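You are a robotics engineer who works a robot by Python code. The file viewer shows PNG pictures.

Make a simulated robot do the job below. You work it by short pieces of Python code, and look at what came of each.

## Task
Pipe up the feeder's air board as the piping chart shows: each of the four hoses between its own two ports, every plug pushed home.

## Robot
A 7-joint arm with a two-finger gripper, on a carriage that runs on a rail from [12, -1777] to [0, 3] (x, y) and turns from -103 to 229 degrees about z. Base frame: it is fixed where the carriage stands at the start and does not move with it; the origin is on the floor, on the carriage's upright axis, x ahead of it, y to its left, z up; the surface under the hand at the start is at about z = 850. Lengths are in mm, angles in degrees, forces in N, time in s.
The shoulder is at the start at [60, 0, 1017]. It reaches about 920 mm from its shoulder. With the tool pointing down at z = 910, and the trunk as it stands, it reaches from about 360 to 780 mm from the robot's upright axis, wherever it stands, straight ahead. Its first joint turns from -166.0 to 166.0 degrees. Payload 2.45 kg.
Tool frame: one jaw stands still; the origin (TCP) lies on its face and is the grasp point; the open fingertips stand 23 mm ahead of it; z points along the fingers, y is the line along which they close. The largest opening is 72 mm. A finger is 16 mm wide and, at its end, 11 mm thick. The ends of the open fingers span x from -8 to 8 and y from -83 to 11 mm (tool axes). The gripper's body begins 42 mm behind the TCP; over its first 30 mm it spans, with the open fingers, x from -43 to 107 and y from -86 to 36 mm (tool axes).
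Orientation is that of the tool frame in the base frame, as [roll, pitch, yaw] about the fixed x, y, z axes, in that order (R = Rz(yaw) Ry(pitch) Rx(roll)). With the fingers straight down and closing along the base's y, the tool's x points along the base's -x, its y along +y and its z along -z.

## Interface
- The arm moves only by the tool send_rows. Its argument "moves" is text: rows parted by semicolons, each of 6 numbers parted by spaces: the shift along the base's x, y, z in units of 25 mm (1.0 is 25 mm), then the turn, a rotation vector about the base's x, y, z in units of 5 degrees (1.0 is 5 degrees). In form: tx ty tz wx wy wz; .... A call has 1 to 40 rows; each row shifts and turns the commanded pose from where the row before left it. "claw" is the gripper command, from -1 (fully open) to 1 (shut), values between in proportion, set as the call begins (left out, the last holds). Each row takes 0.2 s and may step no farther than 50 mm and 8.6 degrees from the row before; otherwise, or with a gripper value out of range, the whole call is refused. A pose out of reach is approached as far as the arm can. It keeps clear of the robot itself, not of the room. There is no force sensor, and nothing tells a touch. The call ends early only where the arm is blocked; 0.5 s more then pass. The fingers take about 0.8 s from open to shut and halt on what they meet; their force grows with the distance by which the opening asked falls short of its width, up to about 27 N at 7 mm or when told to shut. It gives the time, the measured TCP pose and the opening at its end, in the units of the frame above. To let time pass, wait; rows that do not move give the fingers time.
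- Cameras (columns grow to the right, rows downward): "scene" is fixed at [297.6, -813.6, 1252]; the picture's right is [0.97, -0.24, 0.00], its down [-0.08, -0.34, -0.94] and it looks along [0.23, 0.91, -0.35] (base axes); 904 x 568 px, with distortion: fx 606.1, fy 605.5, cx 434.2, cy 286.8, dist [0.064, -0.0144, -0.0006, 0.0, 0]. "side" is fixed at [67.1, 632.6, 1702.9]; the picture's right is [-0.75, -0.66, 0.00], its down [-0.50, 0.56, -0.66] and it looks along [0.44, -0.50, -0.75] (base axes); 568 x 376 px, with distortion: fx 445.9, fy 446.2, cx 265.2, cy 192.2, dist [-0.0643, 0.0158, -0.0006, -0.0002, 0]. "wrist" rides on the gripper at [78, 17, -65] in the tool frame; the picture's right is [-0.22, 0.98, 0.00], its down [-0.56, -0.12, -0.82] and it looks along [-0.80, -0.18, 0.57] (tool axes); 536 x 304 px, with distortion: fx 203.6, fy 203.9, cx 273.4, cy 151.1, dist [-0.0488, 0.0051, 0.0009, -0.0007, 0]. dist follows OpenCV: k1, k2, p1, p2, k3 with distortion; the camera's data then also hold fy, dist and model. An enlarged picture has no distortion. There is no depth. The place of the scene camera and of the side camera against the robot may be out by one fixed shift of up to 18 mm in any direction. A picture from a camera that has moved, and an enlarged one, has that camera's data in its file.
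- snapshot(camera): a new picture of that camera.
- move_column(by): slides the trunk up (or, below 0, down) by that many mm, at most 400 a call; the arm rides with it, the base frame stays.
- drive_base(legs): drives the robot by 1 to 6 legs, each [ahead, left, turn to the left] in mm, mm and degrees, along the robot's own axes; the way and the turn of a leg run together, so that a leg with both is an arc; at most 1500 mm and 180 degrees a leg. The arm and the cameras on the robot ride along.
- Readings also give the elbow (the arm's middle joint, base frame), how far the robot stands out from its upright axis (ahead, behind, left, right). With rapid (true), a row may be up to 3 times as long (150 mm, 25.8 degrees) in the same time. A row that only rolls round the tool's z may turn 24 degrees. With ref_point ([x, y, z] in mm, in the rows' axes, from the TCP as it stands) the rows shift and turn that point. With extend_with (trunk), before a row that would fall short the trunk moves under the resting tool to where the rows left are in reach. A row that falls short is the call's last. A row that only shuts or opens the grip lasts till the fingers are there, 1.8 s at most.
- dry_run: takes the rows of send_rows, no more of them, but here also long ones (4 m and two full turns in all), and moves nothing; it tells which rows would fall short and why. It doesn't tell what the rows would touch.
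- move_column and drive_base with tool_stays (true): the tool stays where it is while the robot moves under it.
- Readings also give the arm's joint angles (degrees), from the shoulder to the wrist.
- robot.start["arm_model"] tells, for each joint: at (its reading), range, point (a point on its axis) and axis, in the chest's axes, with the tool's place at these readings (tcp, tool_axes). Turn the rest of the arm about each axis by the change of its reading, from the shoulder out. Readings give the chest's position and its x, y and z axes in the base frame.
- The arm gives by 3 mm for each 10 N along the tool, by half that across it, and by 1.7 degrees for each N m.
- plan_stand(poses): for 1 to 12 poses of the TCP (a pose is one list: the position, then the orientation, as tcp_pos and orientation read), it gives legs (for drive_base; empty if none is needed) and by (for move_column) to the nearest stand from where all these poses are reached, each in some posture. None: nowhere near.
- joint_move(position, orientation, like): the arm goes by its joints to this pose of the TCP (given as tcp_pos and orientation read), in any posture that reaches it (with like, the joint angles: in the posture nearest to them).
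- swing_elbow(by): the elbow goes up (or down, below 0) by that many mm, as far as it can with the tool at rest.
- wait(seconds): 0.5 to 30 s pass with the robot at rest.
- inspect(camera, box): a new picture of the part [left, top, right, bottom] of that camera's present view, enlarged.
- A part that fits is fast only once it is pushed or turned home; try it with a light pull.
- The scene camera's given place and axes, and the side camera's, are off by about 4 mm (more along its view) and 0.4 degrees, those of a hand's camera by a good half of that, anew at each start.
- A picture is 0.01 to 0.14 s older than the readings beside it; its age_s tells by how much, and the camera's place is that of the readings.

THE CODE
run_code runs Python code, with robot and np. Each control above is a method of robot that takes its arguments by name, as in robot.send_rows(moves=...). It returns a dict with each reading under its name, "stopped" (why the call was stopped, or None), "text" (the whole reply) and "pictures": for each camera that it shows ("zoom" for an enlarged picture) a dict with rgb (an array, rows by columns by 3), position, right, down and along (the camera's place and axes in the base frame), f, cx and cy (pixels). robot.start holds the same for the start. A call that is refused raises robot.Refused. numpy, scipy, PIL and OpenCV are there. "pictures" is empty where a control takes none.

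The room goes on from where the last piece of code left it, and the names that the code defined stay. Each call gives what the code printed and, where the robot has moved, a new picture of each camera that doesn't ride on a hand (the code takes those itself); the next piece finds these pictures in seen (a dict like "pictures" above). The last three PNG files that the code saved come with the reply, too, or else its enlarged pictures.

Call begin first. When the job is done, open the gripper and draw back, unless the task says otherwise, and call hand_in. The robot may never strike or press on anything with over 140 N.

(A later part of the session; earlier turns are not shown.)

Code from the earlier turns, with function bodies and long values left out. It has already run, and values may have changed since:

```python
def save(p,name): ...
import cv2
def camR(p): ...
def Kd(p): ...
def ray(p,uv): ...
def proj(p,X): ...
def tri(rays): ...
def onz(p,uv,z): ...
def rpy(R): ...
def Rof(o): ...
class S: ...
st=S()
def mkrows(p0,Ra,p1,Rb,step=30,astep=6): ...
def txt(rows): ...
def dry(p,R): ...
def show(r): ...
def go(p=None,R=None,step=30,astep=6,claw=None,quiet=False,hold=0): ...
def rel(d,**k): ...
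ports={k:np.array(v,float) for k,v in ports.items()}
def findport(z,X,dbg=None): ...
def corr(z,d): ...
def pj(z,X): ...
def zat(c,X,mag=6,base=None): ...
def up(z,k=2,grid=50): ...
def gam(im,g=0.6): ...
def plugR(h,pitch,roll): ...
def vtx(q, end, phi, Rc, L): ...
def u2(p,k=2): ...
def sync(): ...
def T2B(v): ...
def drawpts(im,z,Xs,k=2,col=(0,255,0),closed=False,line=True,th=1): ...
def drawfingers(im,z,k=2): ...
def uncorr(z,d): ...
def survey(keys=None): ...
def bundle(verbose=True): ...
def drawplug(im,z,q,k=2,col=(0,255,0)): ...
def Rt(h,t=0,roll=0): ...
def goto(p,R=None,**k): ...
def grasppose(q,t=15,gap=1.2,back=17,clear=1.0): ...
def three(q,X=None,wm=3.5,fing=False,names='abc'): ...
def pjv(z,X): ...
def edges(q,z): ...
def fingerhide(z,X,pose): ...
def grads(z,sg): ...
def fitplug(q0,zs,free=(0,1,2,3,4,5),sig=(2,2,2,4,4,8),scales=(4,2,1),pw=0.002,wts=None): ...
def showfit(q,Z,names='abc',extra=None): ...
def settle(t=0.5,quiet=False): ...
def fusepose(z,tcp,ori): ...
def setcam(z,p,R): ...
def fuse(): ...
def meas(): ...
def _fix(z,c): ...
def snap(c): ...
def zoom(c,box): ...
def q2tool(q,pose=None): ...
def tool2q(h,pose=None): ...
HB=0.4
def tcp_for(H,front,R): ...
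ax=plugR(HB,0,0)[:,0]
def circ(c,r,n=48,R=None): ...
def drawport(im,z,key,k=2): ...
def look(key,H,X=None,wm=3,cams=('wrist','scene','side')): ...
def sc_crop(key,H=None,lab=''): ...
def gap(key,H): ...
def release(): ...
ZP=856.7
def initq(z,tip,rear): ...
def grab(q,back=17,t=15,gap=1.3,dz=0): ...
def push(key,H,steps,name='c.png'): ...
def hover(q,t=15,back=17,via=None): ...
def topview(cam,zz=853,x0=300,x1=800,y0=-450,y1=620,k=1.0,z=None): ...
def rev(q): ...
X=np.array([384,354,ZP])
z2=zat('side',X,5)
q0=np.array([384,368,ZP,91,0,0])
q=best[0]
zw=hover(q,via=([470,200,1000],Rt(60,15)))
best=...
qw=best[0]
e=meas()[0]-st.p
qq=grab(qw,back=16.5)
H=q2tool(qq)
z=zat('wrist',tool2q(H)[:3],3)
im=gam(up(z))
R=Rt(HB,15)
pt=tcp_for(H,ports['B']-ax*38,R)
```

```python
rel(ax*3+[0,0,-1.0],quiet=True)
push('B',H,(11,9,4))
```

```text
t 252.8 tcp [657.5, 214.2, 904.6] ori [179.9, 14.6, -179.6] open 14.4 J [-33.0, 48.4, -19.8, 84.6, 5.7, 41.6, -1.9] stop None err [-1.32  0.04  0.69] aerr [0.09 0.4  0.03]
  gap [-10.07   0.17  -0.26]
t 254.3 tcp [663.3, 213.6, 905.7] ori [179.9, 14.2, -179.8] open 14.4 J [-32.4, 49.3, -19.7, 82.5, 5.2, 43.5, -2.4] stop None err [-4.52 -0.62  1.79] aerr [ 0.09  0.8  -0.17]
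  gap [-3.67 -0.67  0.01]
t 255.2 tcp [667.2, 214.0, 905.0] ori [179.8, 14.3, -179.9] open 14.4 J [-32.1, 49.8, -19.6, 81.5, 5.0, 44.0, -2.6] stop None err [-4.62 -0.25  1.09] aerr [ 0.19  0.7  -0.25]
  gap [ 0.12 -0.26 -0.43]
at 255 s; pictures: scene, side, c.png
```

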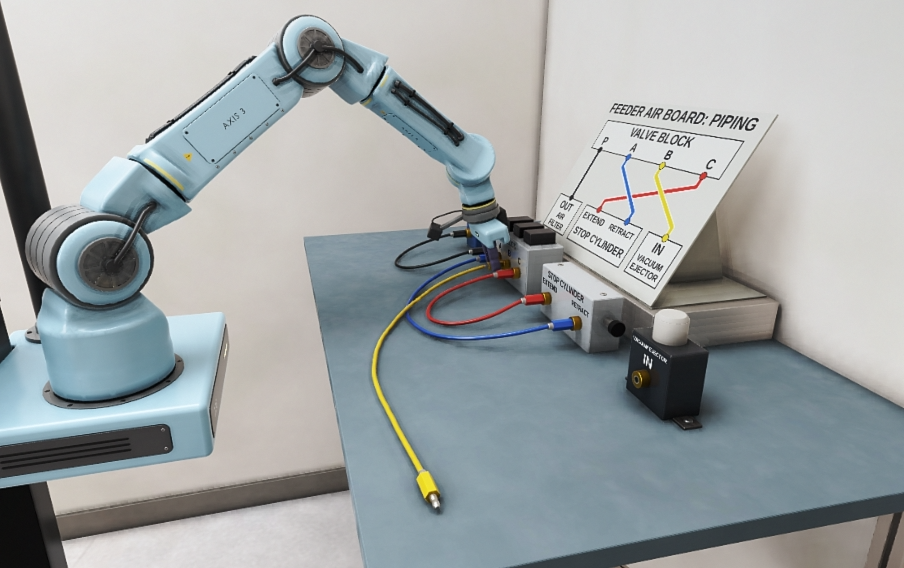

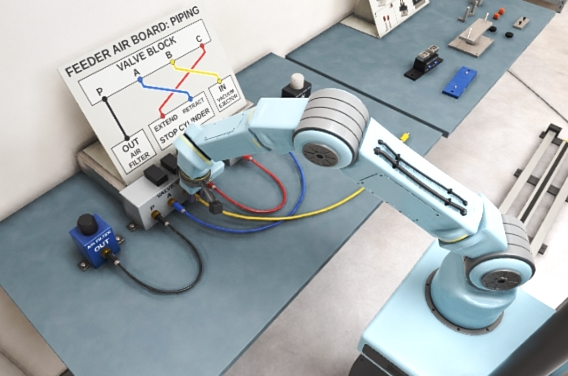

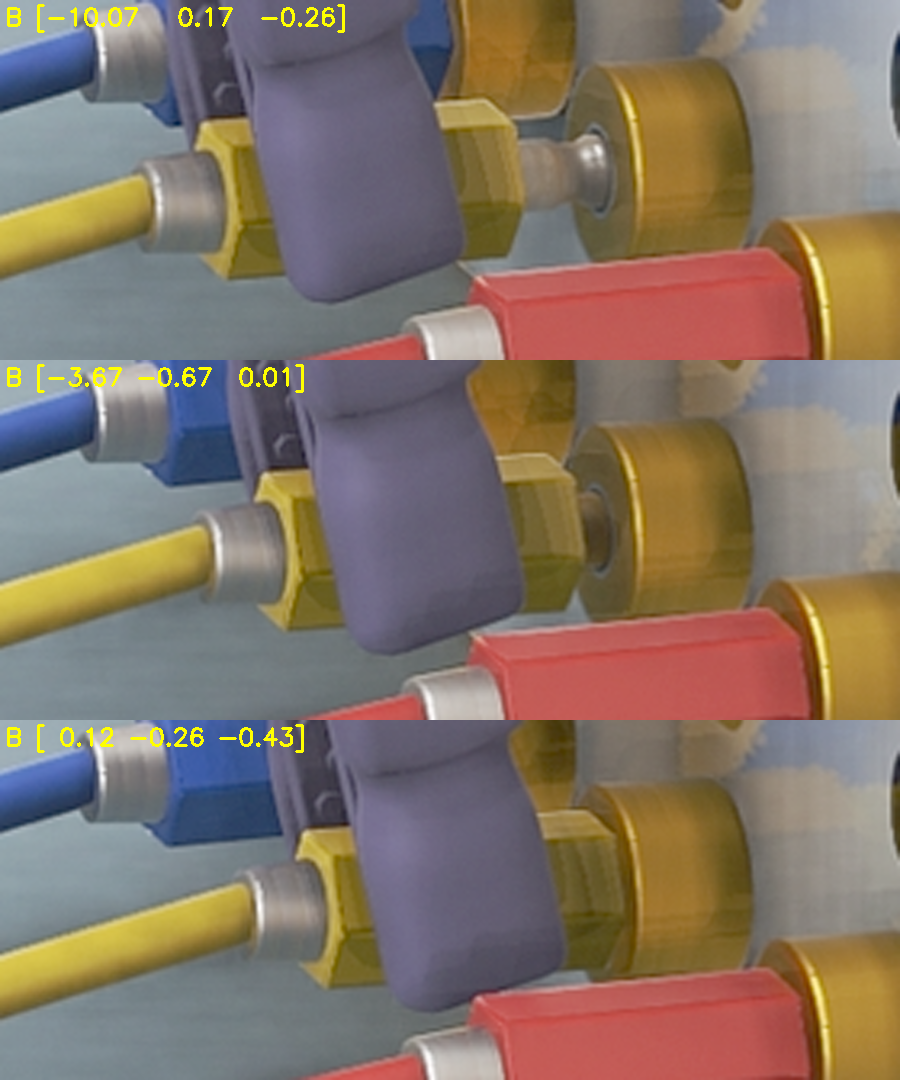

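```python
push('B',H,(1.3,1.0,-9.5))
```

```text
t 255.9 tcp [667.3, 214.0, 905.1] ori [179.9, 14.1, -179.9] open 14.4 J [-32.1, 49.9, -19.6, 81.3, 4.9, 44.4, -2.6] stop None err [-5.82 -0.26  1.19] aerr [ 0.09  0.9  -0.27]
  gap [ 0.18 -0.1  -0.21]
t 256.6 tcp [667.5, 214.1, 905.0] ori [179.9, 14.0, -179.9] open 14.4 J [-32.0, 50.0, -19.6, 81.1, 4.9, 44.7, -2.7] stop None err [-6.62 -0.17  1.09] aerr [ 0.09  1.   -0.27]
  gap [ 0.15 -0.44  0.08]
t 258.1 tcp [667.1, 213.8, 904.5] ori [179.8, 14.9, -179.5] open 14.4 J [-32.2, 49.3, -19.5, 82.5, 5.4, 42.4, -2.5] stop None err [ 2.48 -0.4   0.59] aerr [0.19 0.1  0.15]
  gap [ 0.47 -0.62 -0.55]
at 258 s; pictures: scene, side, c.png
```

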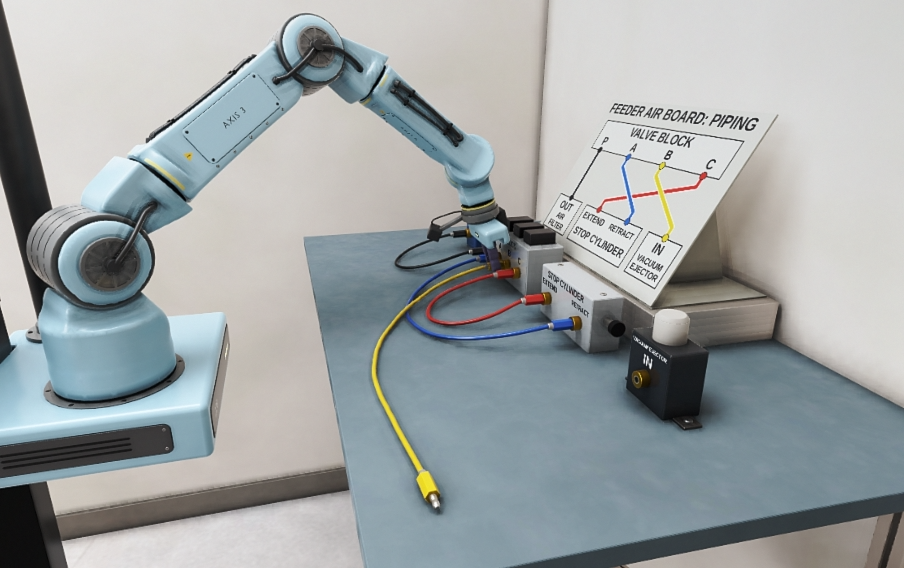

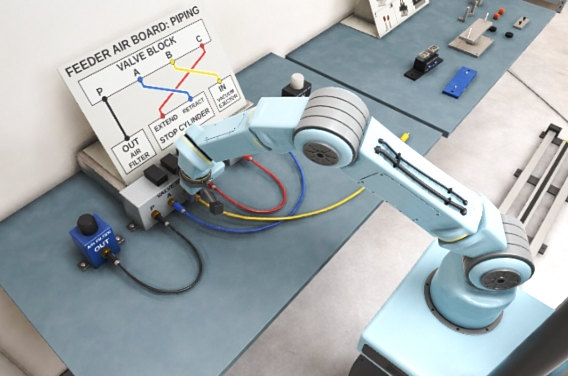

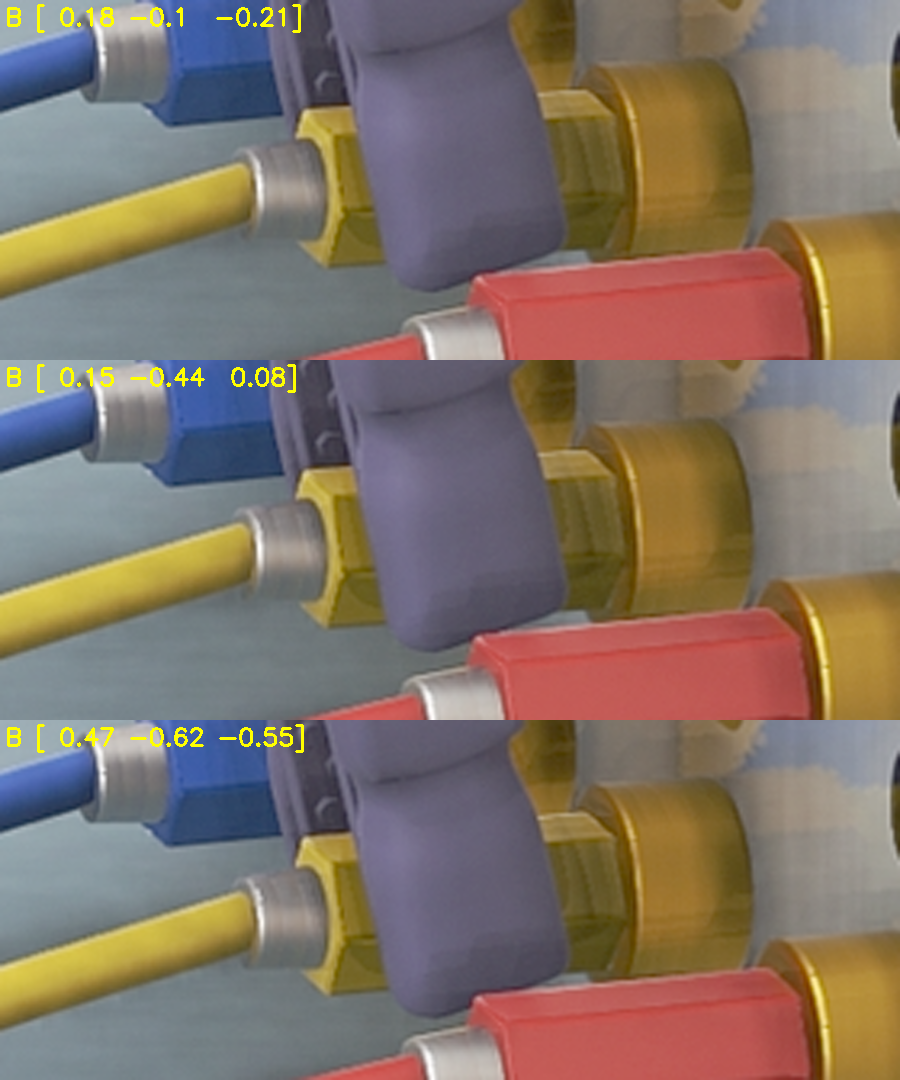

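```python
rel(ax*2.8,step=2,quiet=True)
release()
go([590,200,990],Rt(0,15),claw=0.1)
save(sc_crop('B',lab='released'),'c.png')
X=onz(snap('scene'),(428,487),ZP); print(X)
z=zat('scene',X,6)
q0=np.r_[X+[1,-15,0],-86,0,0]
best=max([fitplug(q0+[dx,dy,0,0,0,0],[z],free=(0,1,3),sig=(4,4,1,5,4,15)) for dy in (-3,0,3) for dx in (-1,1)],key=lambda r:r[1]); q=best[0]; print(best)
q[0]+=2.5; q[1]+=2.5
zw=hover(q,via=([520,-80,1000],Rt(-45,15)))
best=max([fitplug(np.r_[q[0]+dx,q[1]+dy,ZP,q[3:]],[zw],free=(0,1,3),sig=(3,3,1,3,4,10)) for dx in (-1.5,1.5) for dy in (-2,2)],key=lambda r:r[1]); qw=best[0]; print(best)
showfit(qw,{'wrist':zw,'scene':z})
```

```text
t 262.5 tcp [634.9, 217.3, 958.1] ori [179.7, 14.8, -179.7] open 26.2 J [-35.6, 41.9, -21.4, 87.5, 2.6, 45.7, -1.4] stop None err [-1.03 -0.37  0.05] aerr [ 0.29  0.2  -0.02]
t 263.3 tcp [590.1, 199.3, 990.4] ori [179.6, 15.0, 179.9] open 32.0 J [-39.5, 34.0, -25.0, 97.4, 3.2, 43.7, -1.6] stop None err [ 0.1 -0.7  0.4] aerr [ 0.39 -0.    0.  ]
[ 408.95 -351.09  856.7 ]
(array([ 410.  , -366.28,  856.7 ,  -86.8 ,    0.  ,    0.  ]), np.float64(0.3270255023394469))
[ 420.55 -341.45  874.79]
t 269.5 tcp [424.8, -341.0, 902.7] ori [179.8, 14.8, 93.1] open 32.0 J [10.1, 40.8, -40.1, 113.2, 26.2, 30.4, 9.2] stop None err [-0.74  0.17 -0.09] aerr [ 0.21 -0.18 -0.05]
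(array([ 412.75, -363.  ,  856.7 ,  -86.49,    0.  ,    0.  ]), np.float64(0.3198006028713779))
at 270 s; pictures: scene, side, c.png, a.png, b.png
```

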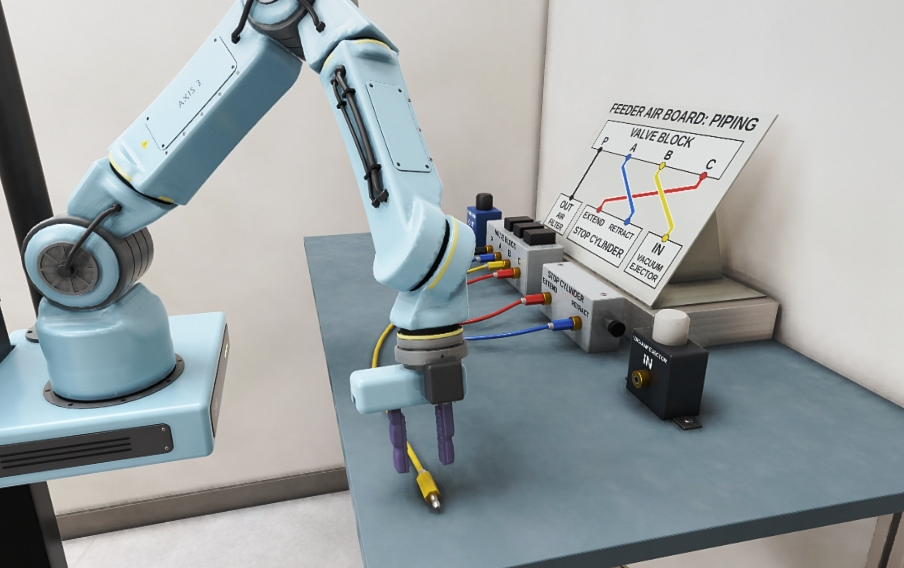

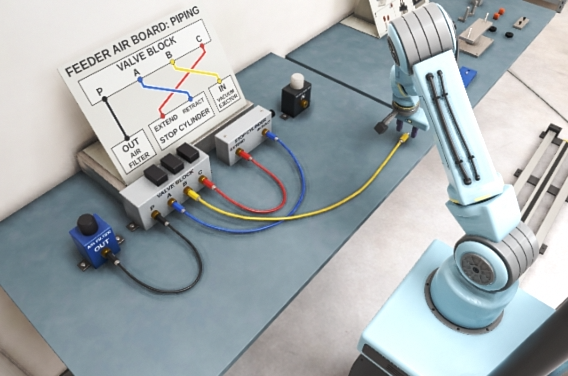

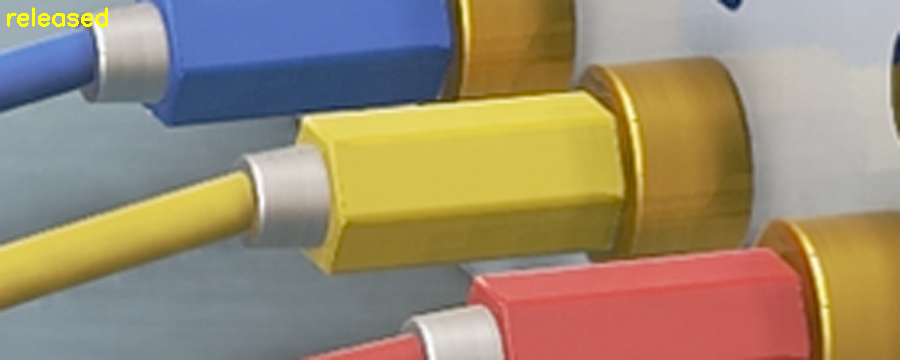

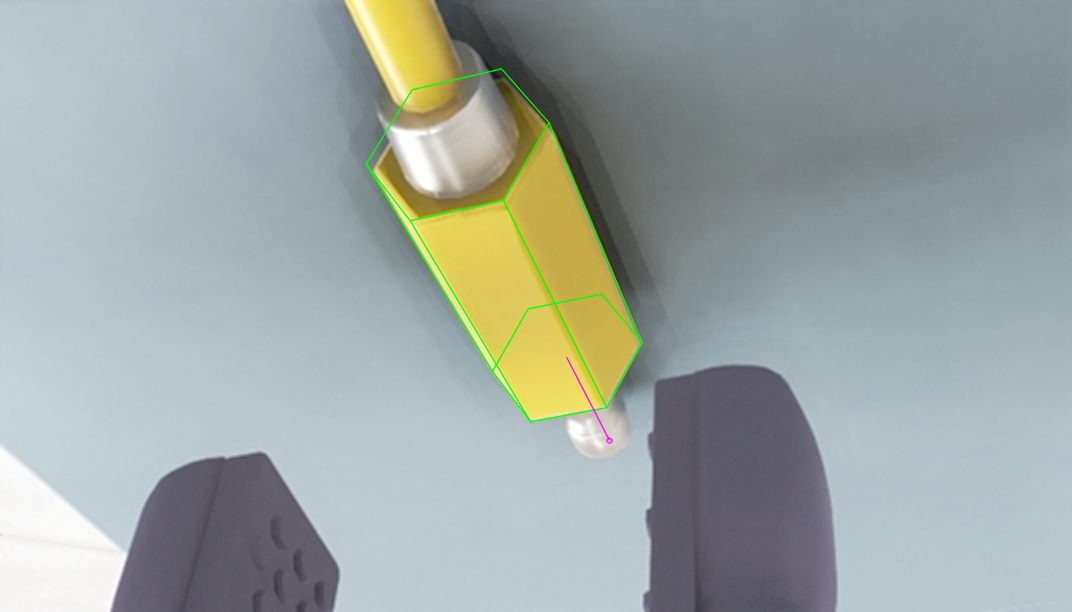

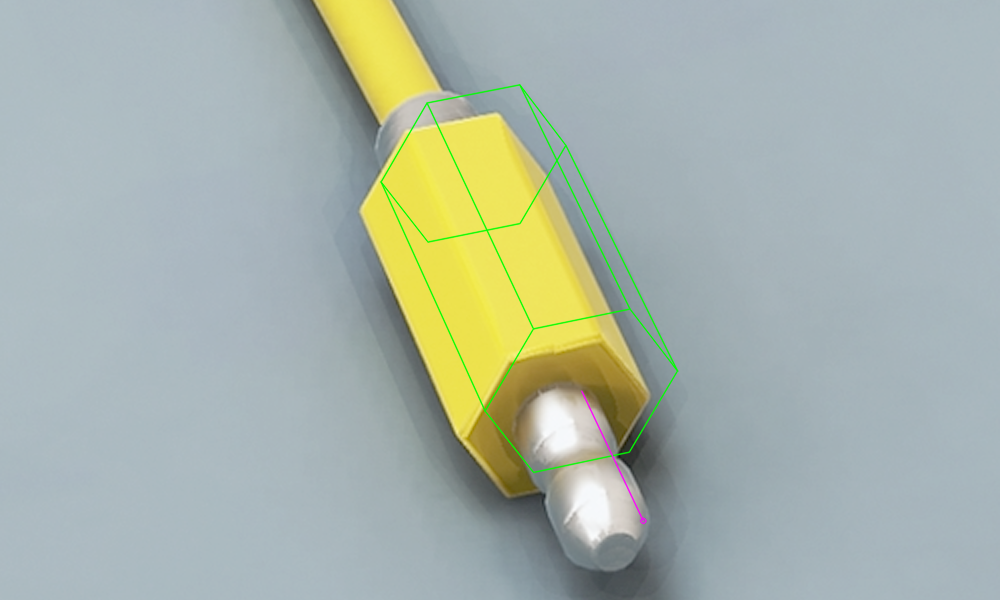

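```python
e=meas()[0]-st.p; print(e); st.p=st.p+e*0.5
qq=grab(qw,back=16.5); H=q2tool(qq); print(H[0])
assert 13<st.last['opening']<16
rel([2,6,36],step=12,quiet=True)
go([530,-300,914],Rt(-45,15),step=14,astep=5,quiet=True)
R=Rt(HB,15); pt=tcp_for(H,ports['IN']-ax*45,R)
go(pt,R,step=14,astep=5,quiet=True)
go(pt+ax*22,R,step=8,hold=2)
print(dry(st.p+ax*32,R))
Z=look('IN',H)
```

```text
[-0.61  0.29 -0.01]
t 271.8 tcp [420.6, -340.2, 875.5] ori [179.8, 14.9, 93.5] open 32.0 J [13.2, 42.7, -35.9, 114.6, 30.0, 25.2, 7.9] stop None err [-0.21  0.95  0.81] aerr [ 0.11 -0.19  0.04]
t 274.2 tcp [420.6, -340.2, 875.5] ori [179.8, 14.9, 93.6] open 14.4 J [13.2, 42.7, -35.9, 114.6, 30.0, 25.2, 7.8] stop None err [-0.21  0.95  0.81] aerr [ 0.11 -0.19  0.14]
[-16.49  -7.6   22.91]
t 281.2 tcp [647.7, -245.0, 903.5] ori [179.9, 14.7, -179.5] open 14.4 J [21.6, 47.5, -4.8, 83.5, 5.7, 42.8, -48.4] stop None err [ 0.35  0.71 -0.5 ] aerr [0.09 0.3  0.13]
every row is in reach
front face rel. port [-22.76   0.23   0.21] angles [ 0.44 -0.06 -0.08]
at 281 s; pictures: scene, side, a.png, b.png, c.png
```

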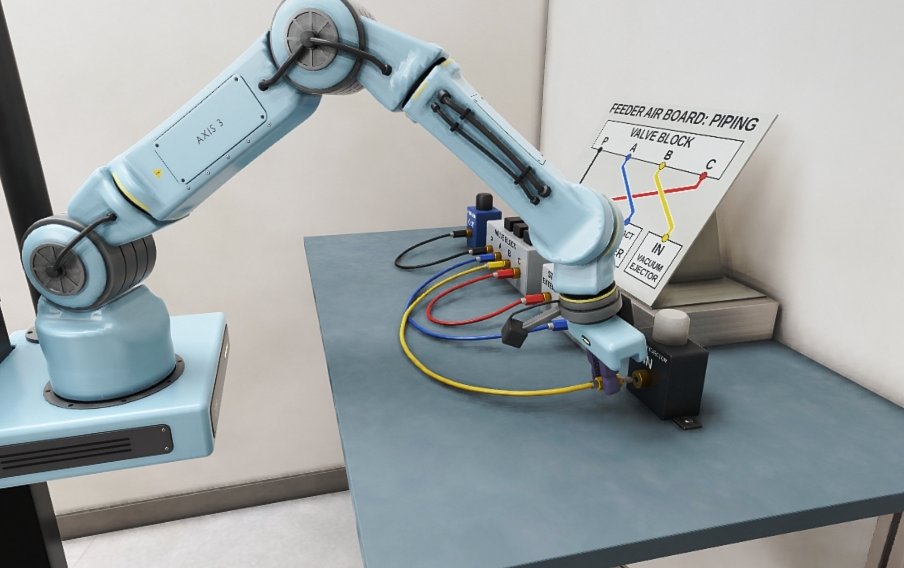

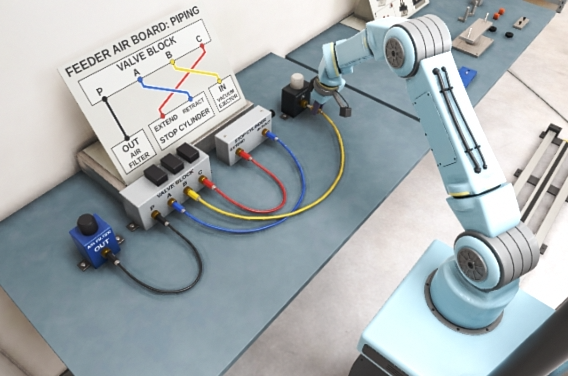

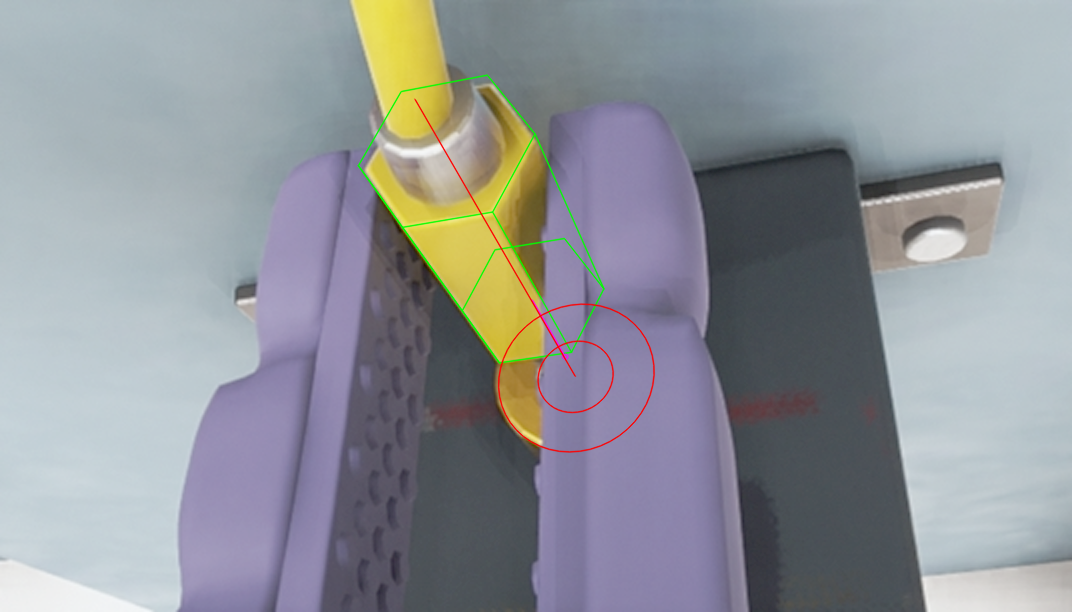

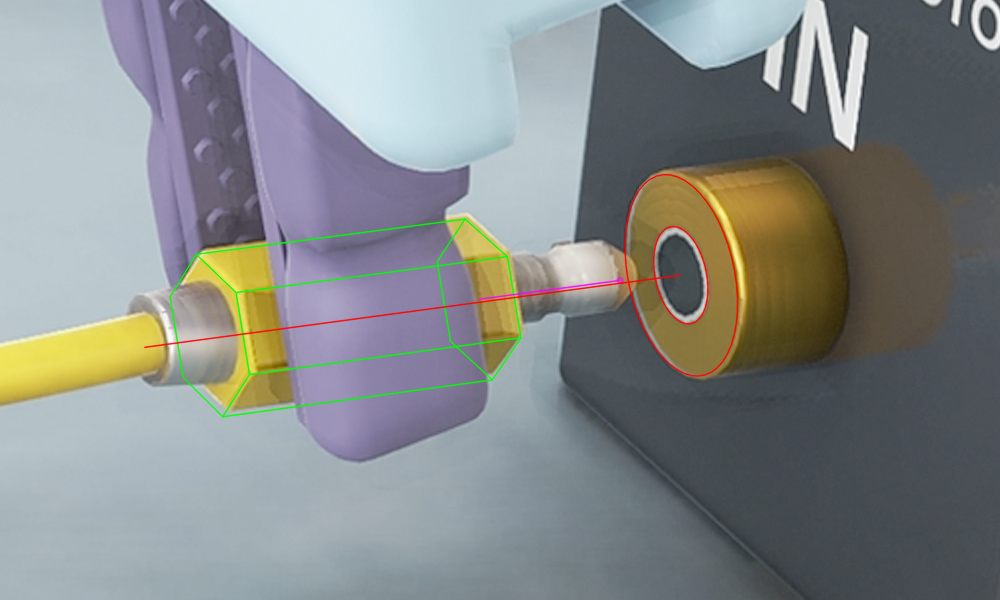

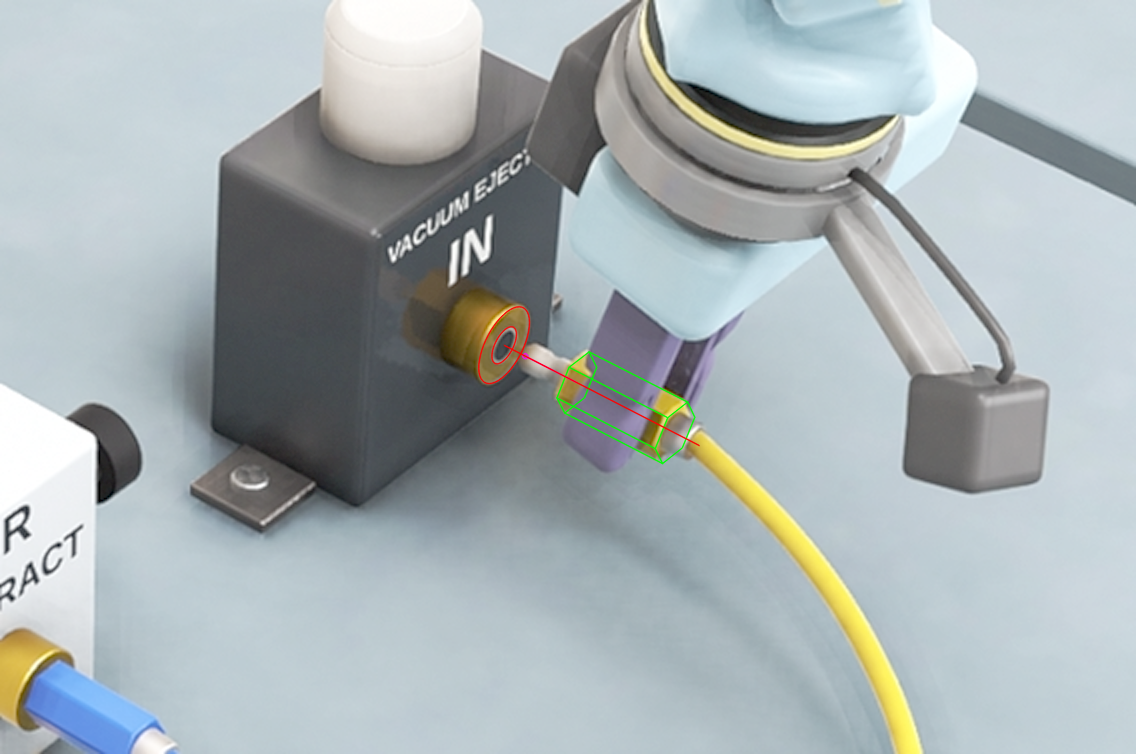

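```python
rel(ax*3+[0,-0.5,-0.9],quiet=True)
push('IN',H,(11,9,4))
```

```text
t 283.4 tcp [660.2, -246.6, 903.8] ori [179.7, 14.6, -179.6] open 14.4 J [20.9, 49.0, -5.3, 80.2, 4.8, 45.0, -47.9] stop None err [-1.15 -0.48  0.7 ] aerr [0.29 0.4  0.08]
  gap [-10.44  -0.61   0.15]
t 284.9 tcp [665.7, -245.3, 903.6] ori [179.5, 14.3, -179.7] open 14.4 J [20.6, 49.9, -5.6, 78.2, 4.1, 46.7, -47.7] stop None err [-4.65  0.75  0.5 ] aerr [0.48 0.7  0.03]
  gap [-4.62 -0.74 -0.37]
t 285.8 tcp [671.0, -245.6, 904.3] ori [179.8, 14.4, -179.6] open 14.4 J [20.4, 50.4, -5.8, 77.2, 3.9, 47.3, -47.5] stop None err [-3.35  0.43  1.2 ] aerr [0.19 0.6  0.05]
  gap [ 0.15 -0.2  -0.08]
at 286 s; pictures: scene, side, c.png
```

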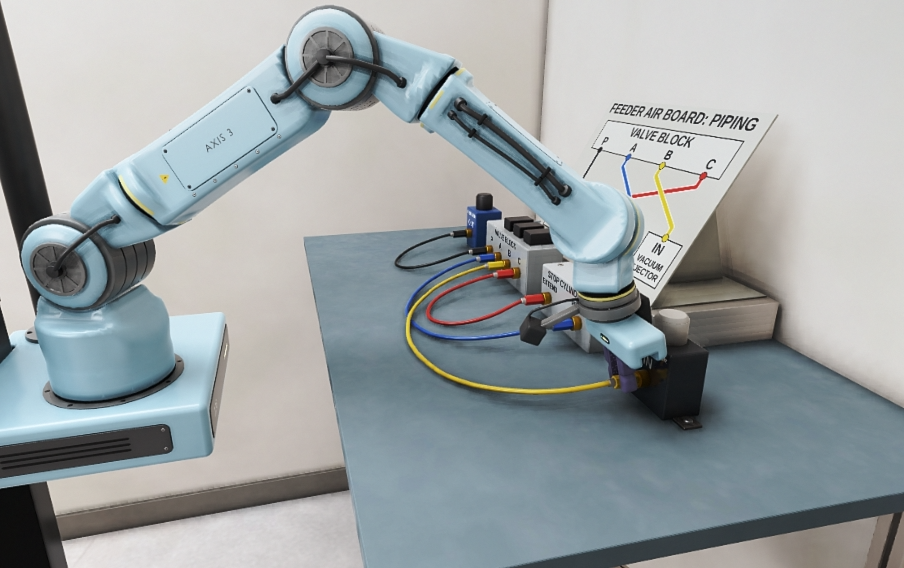

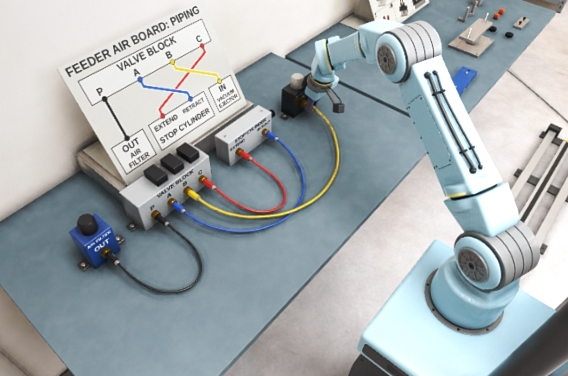

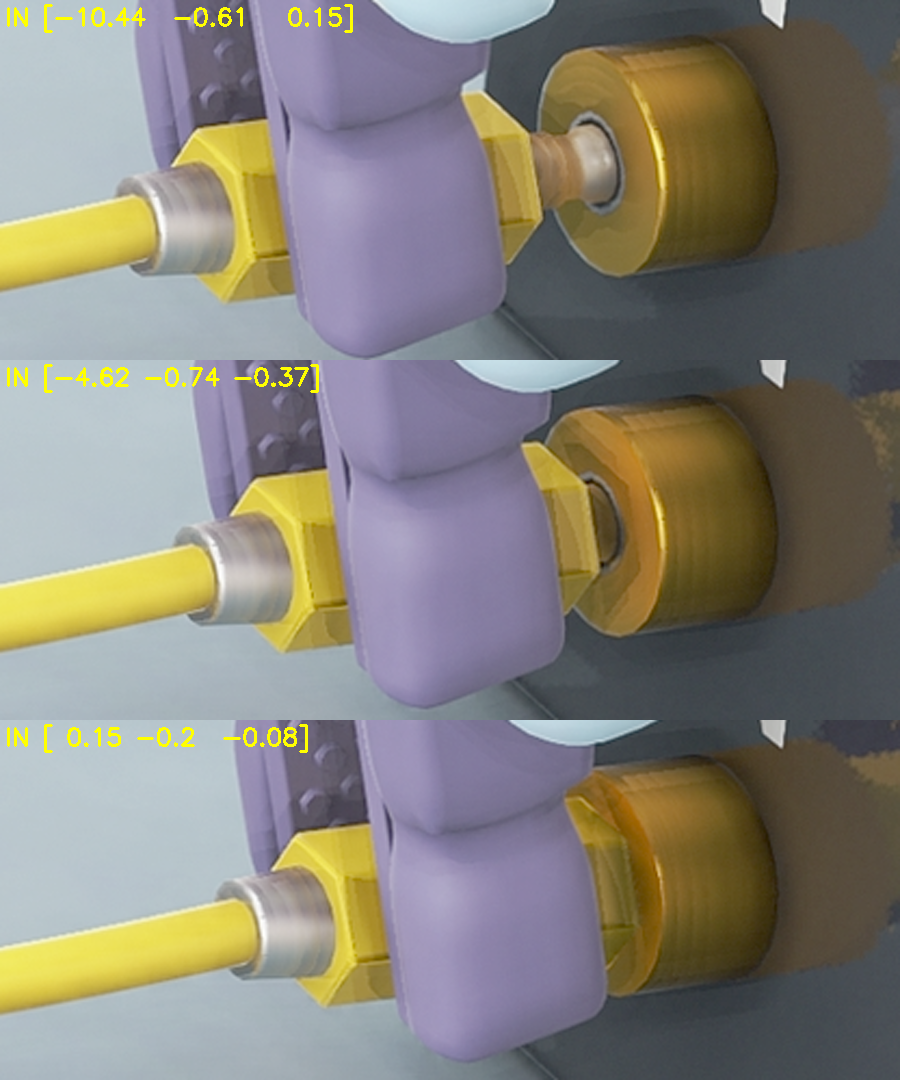

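```python
push('IN',H,(1.5,1.3,-9.5))
```

```text
t 286.5 tcp [671.2, -245.6, 904.4] ori [179.5, 14.3, -179.7] open 14.4 J [20.4, 50.5, -5.8, 77.0, 3.8, 47.5, -47.5] stop None err [-4.65  0.42  1.3 ] aerr [0.48 0.7  0.03]
  gap [ 0.29 -0.14 -0.12]
t 287.2 tcp [671.3, -245.7, 904.4] ori [179.6, 14.1, -179.6] open 14.4 J [20.4, 50.6, -5.8, 76.8, 3.7, 47.8, -47.5] stop None err [-5.85  0.31  1.3 ] aerr [0.38 0.9  0.1 ]
  gap [0.32 0.14 0.53]
t 288.7 tcp [670.9, -245.6, 903.8] ori [179.8, 15.1, -179.4] open 14.4 J [20.8, 49.9, -5.2, 78.3, 4.6, 45.5, -47.7] stop None err [3.25 0.47 0.7 ] aerr [ 0.19 -0.1   0.25]
  gap [ 0.06 -0.02 -0.42]
at 289 s; pictures: scene, side, c.png
```

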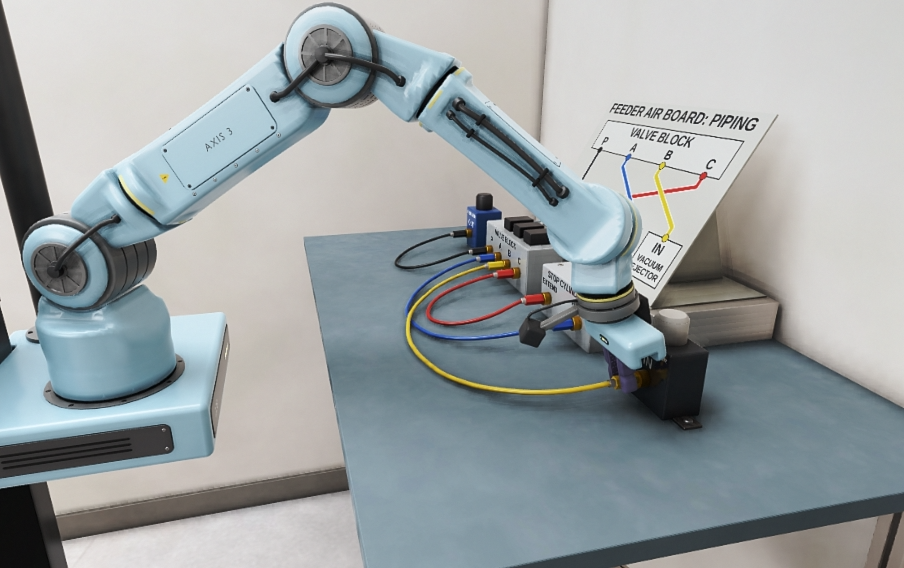

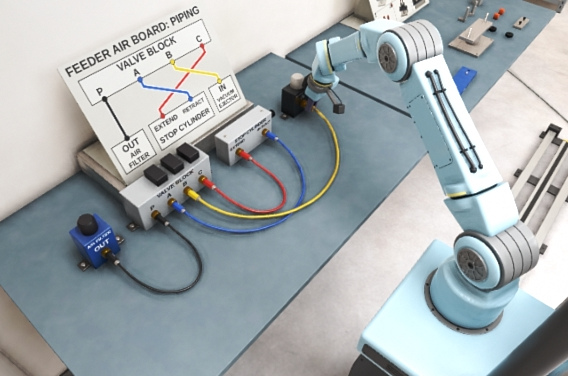

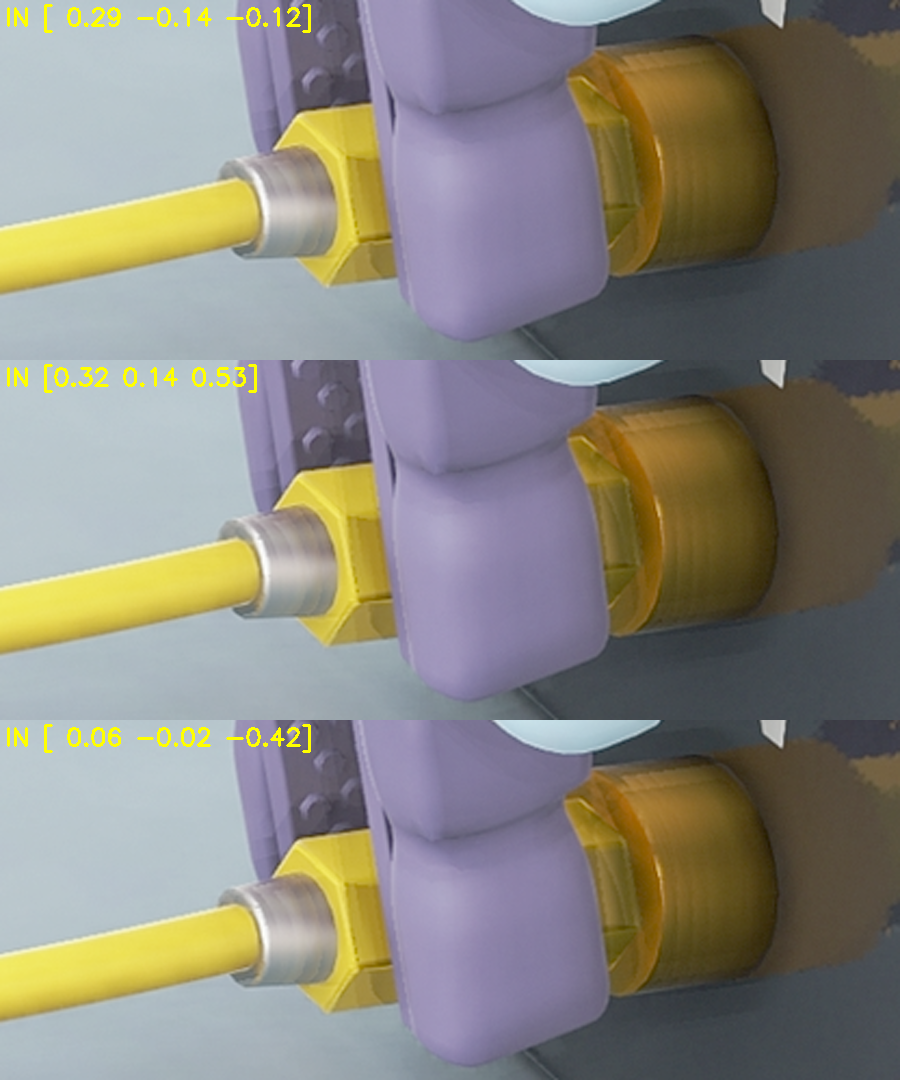

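```python
rel(ax*3,step=2,quiet=True)
release()
go([560,-200,1060],Rt(0,10),quiet=True)
go([520,-120,1150],Rt(0,0),claw=-1,hold=3)
settle(5)
ims=[cv2.resize(sc_crop(k,lab=k),(600,240),interpolation=cv2.INTER_AREA) for k in ports]
save(np.vstack([np.hstack(ims[i:i+2]) for i in range(0,8,2)]),'a.png')
save(zoom('side',[50,0,370,320]),'b.png')
for k in ports:
    z=zat('scene',ports[k]-ax*15,6)
    best=max([fitplug(np.r_[ports[k],HB,0,r],[z],free=(0,2,4,5),sig=(2,1,1,2,3,15),scales=(2,1)) for r in (0,12)],key=lambda r:r[1])
    print(k,'hex face minus port face',(best[0][:3]-ports[k]))
```

```text
t 293.2 tcp [638.2, -241.4, 957.0] ori [179.7, 14.9, -179.5] open 26.5 J [21.3, 42.1, -5.6, 84.2, 3.0, 48.2, -48.7] stop None err [-0.96  1.2  -0.25] aerr [0.29 0.1  0.18]
t 296.2 tcp [520.2, -120.3, 1150.4] ori [179.9, 0.2, 180.0] open 71.6 J [7.3, 17.0, -9.7, 90.9, -21.8, 85.8, -42.4] stop None err [ 0.2 -0.3  0.4] aerr [ 0.1 -0.2  0. ]
t 301.2 tcp [520.3, -120.5, 1150.2] ori [179.9, 0.2, 179.9] open 71.6 J [7.3, 17.0, -9.7, 90.9, -21.8, 85.8, -42.5] stop None err [ 0.3 -0.5  0.2] aerr [ 0.1 -0.2 -0.1]
OUT hex face minus port face [ 0.18  0.   -0.53]
P hex face minus port face [-0.38  0.    0.07]
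A hex face minus port face [-0.2  0.  -0.1]
B hex face minus port face [-0.1   0.   -0.01]
C hex face minus port face [-0.29  0.   -0.03]
EXT hex face minus port face [-0.01  0.    0.01]
RET hex face minus port face [ 0.03  0.   -0.14]
IN hex face minus port face [-0.1  0.   0. ]
at 301 s; pictures: scene, side, a.png, b.png
```

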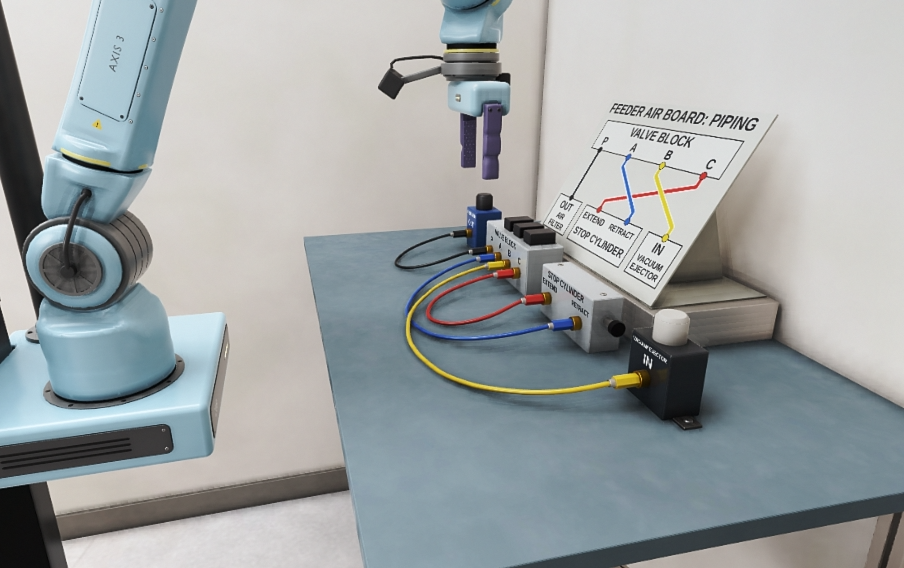

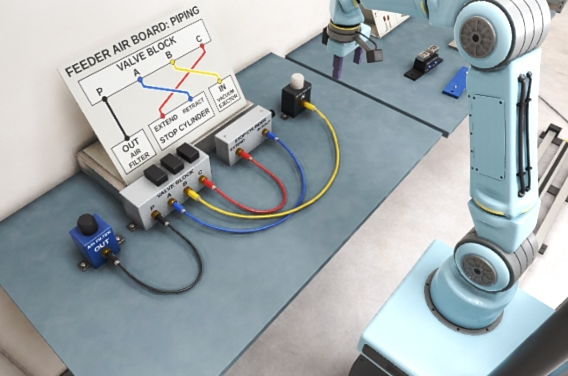

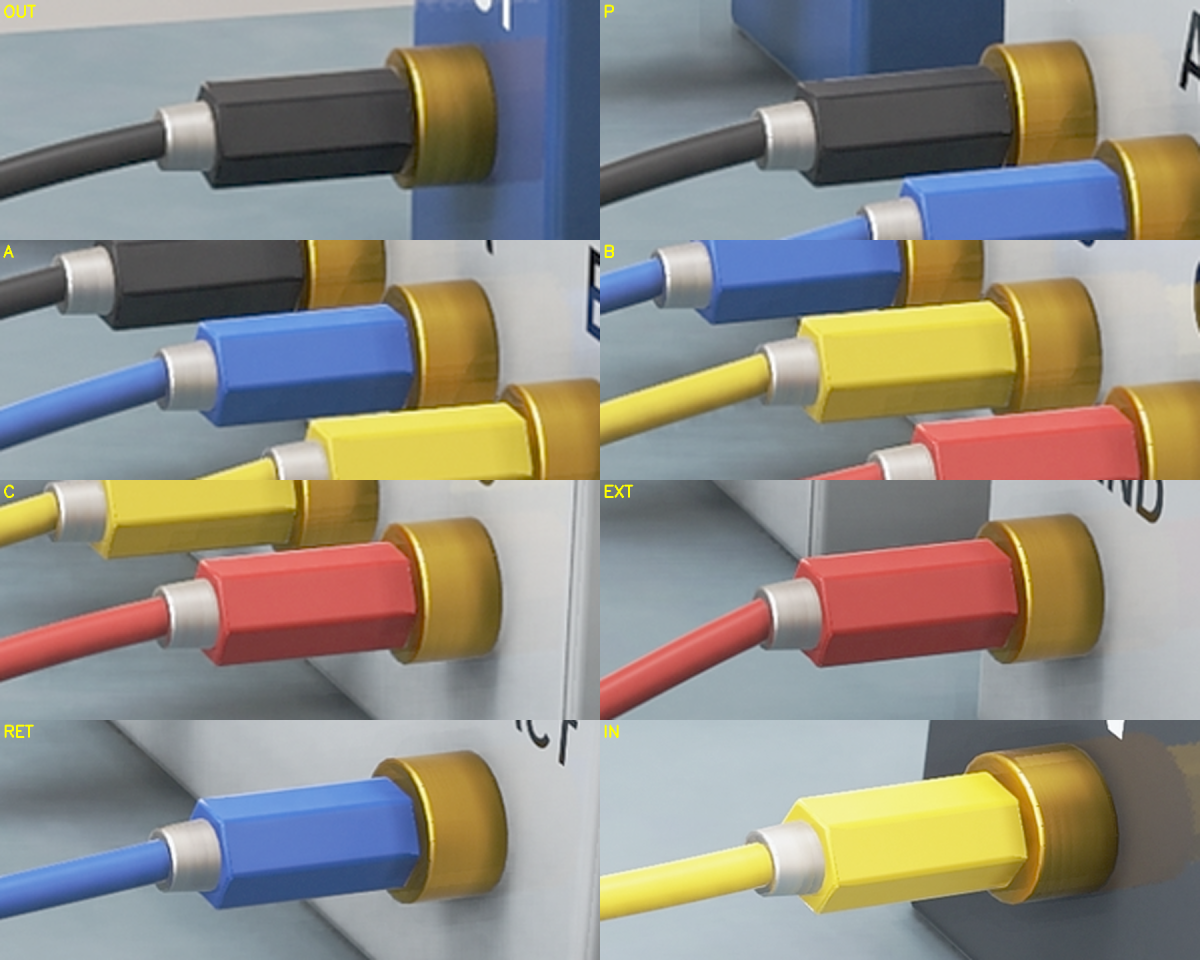

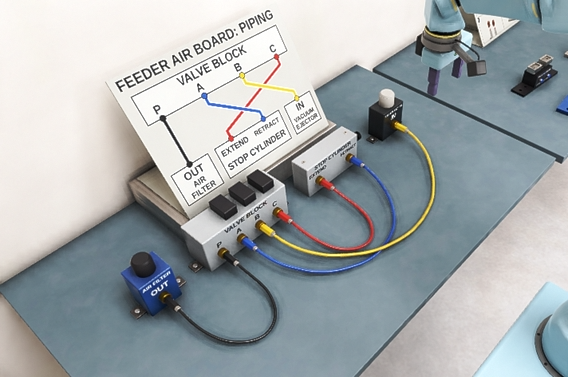

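Request:
hand_in()

```text
Handed in.
```

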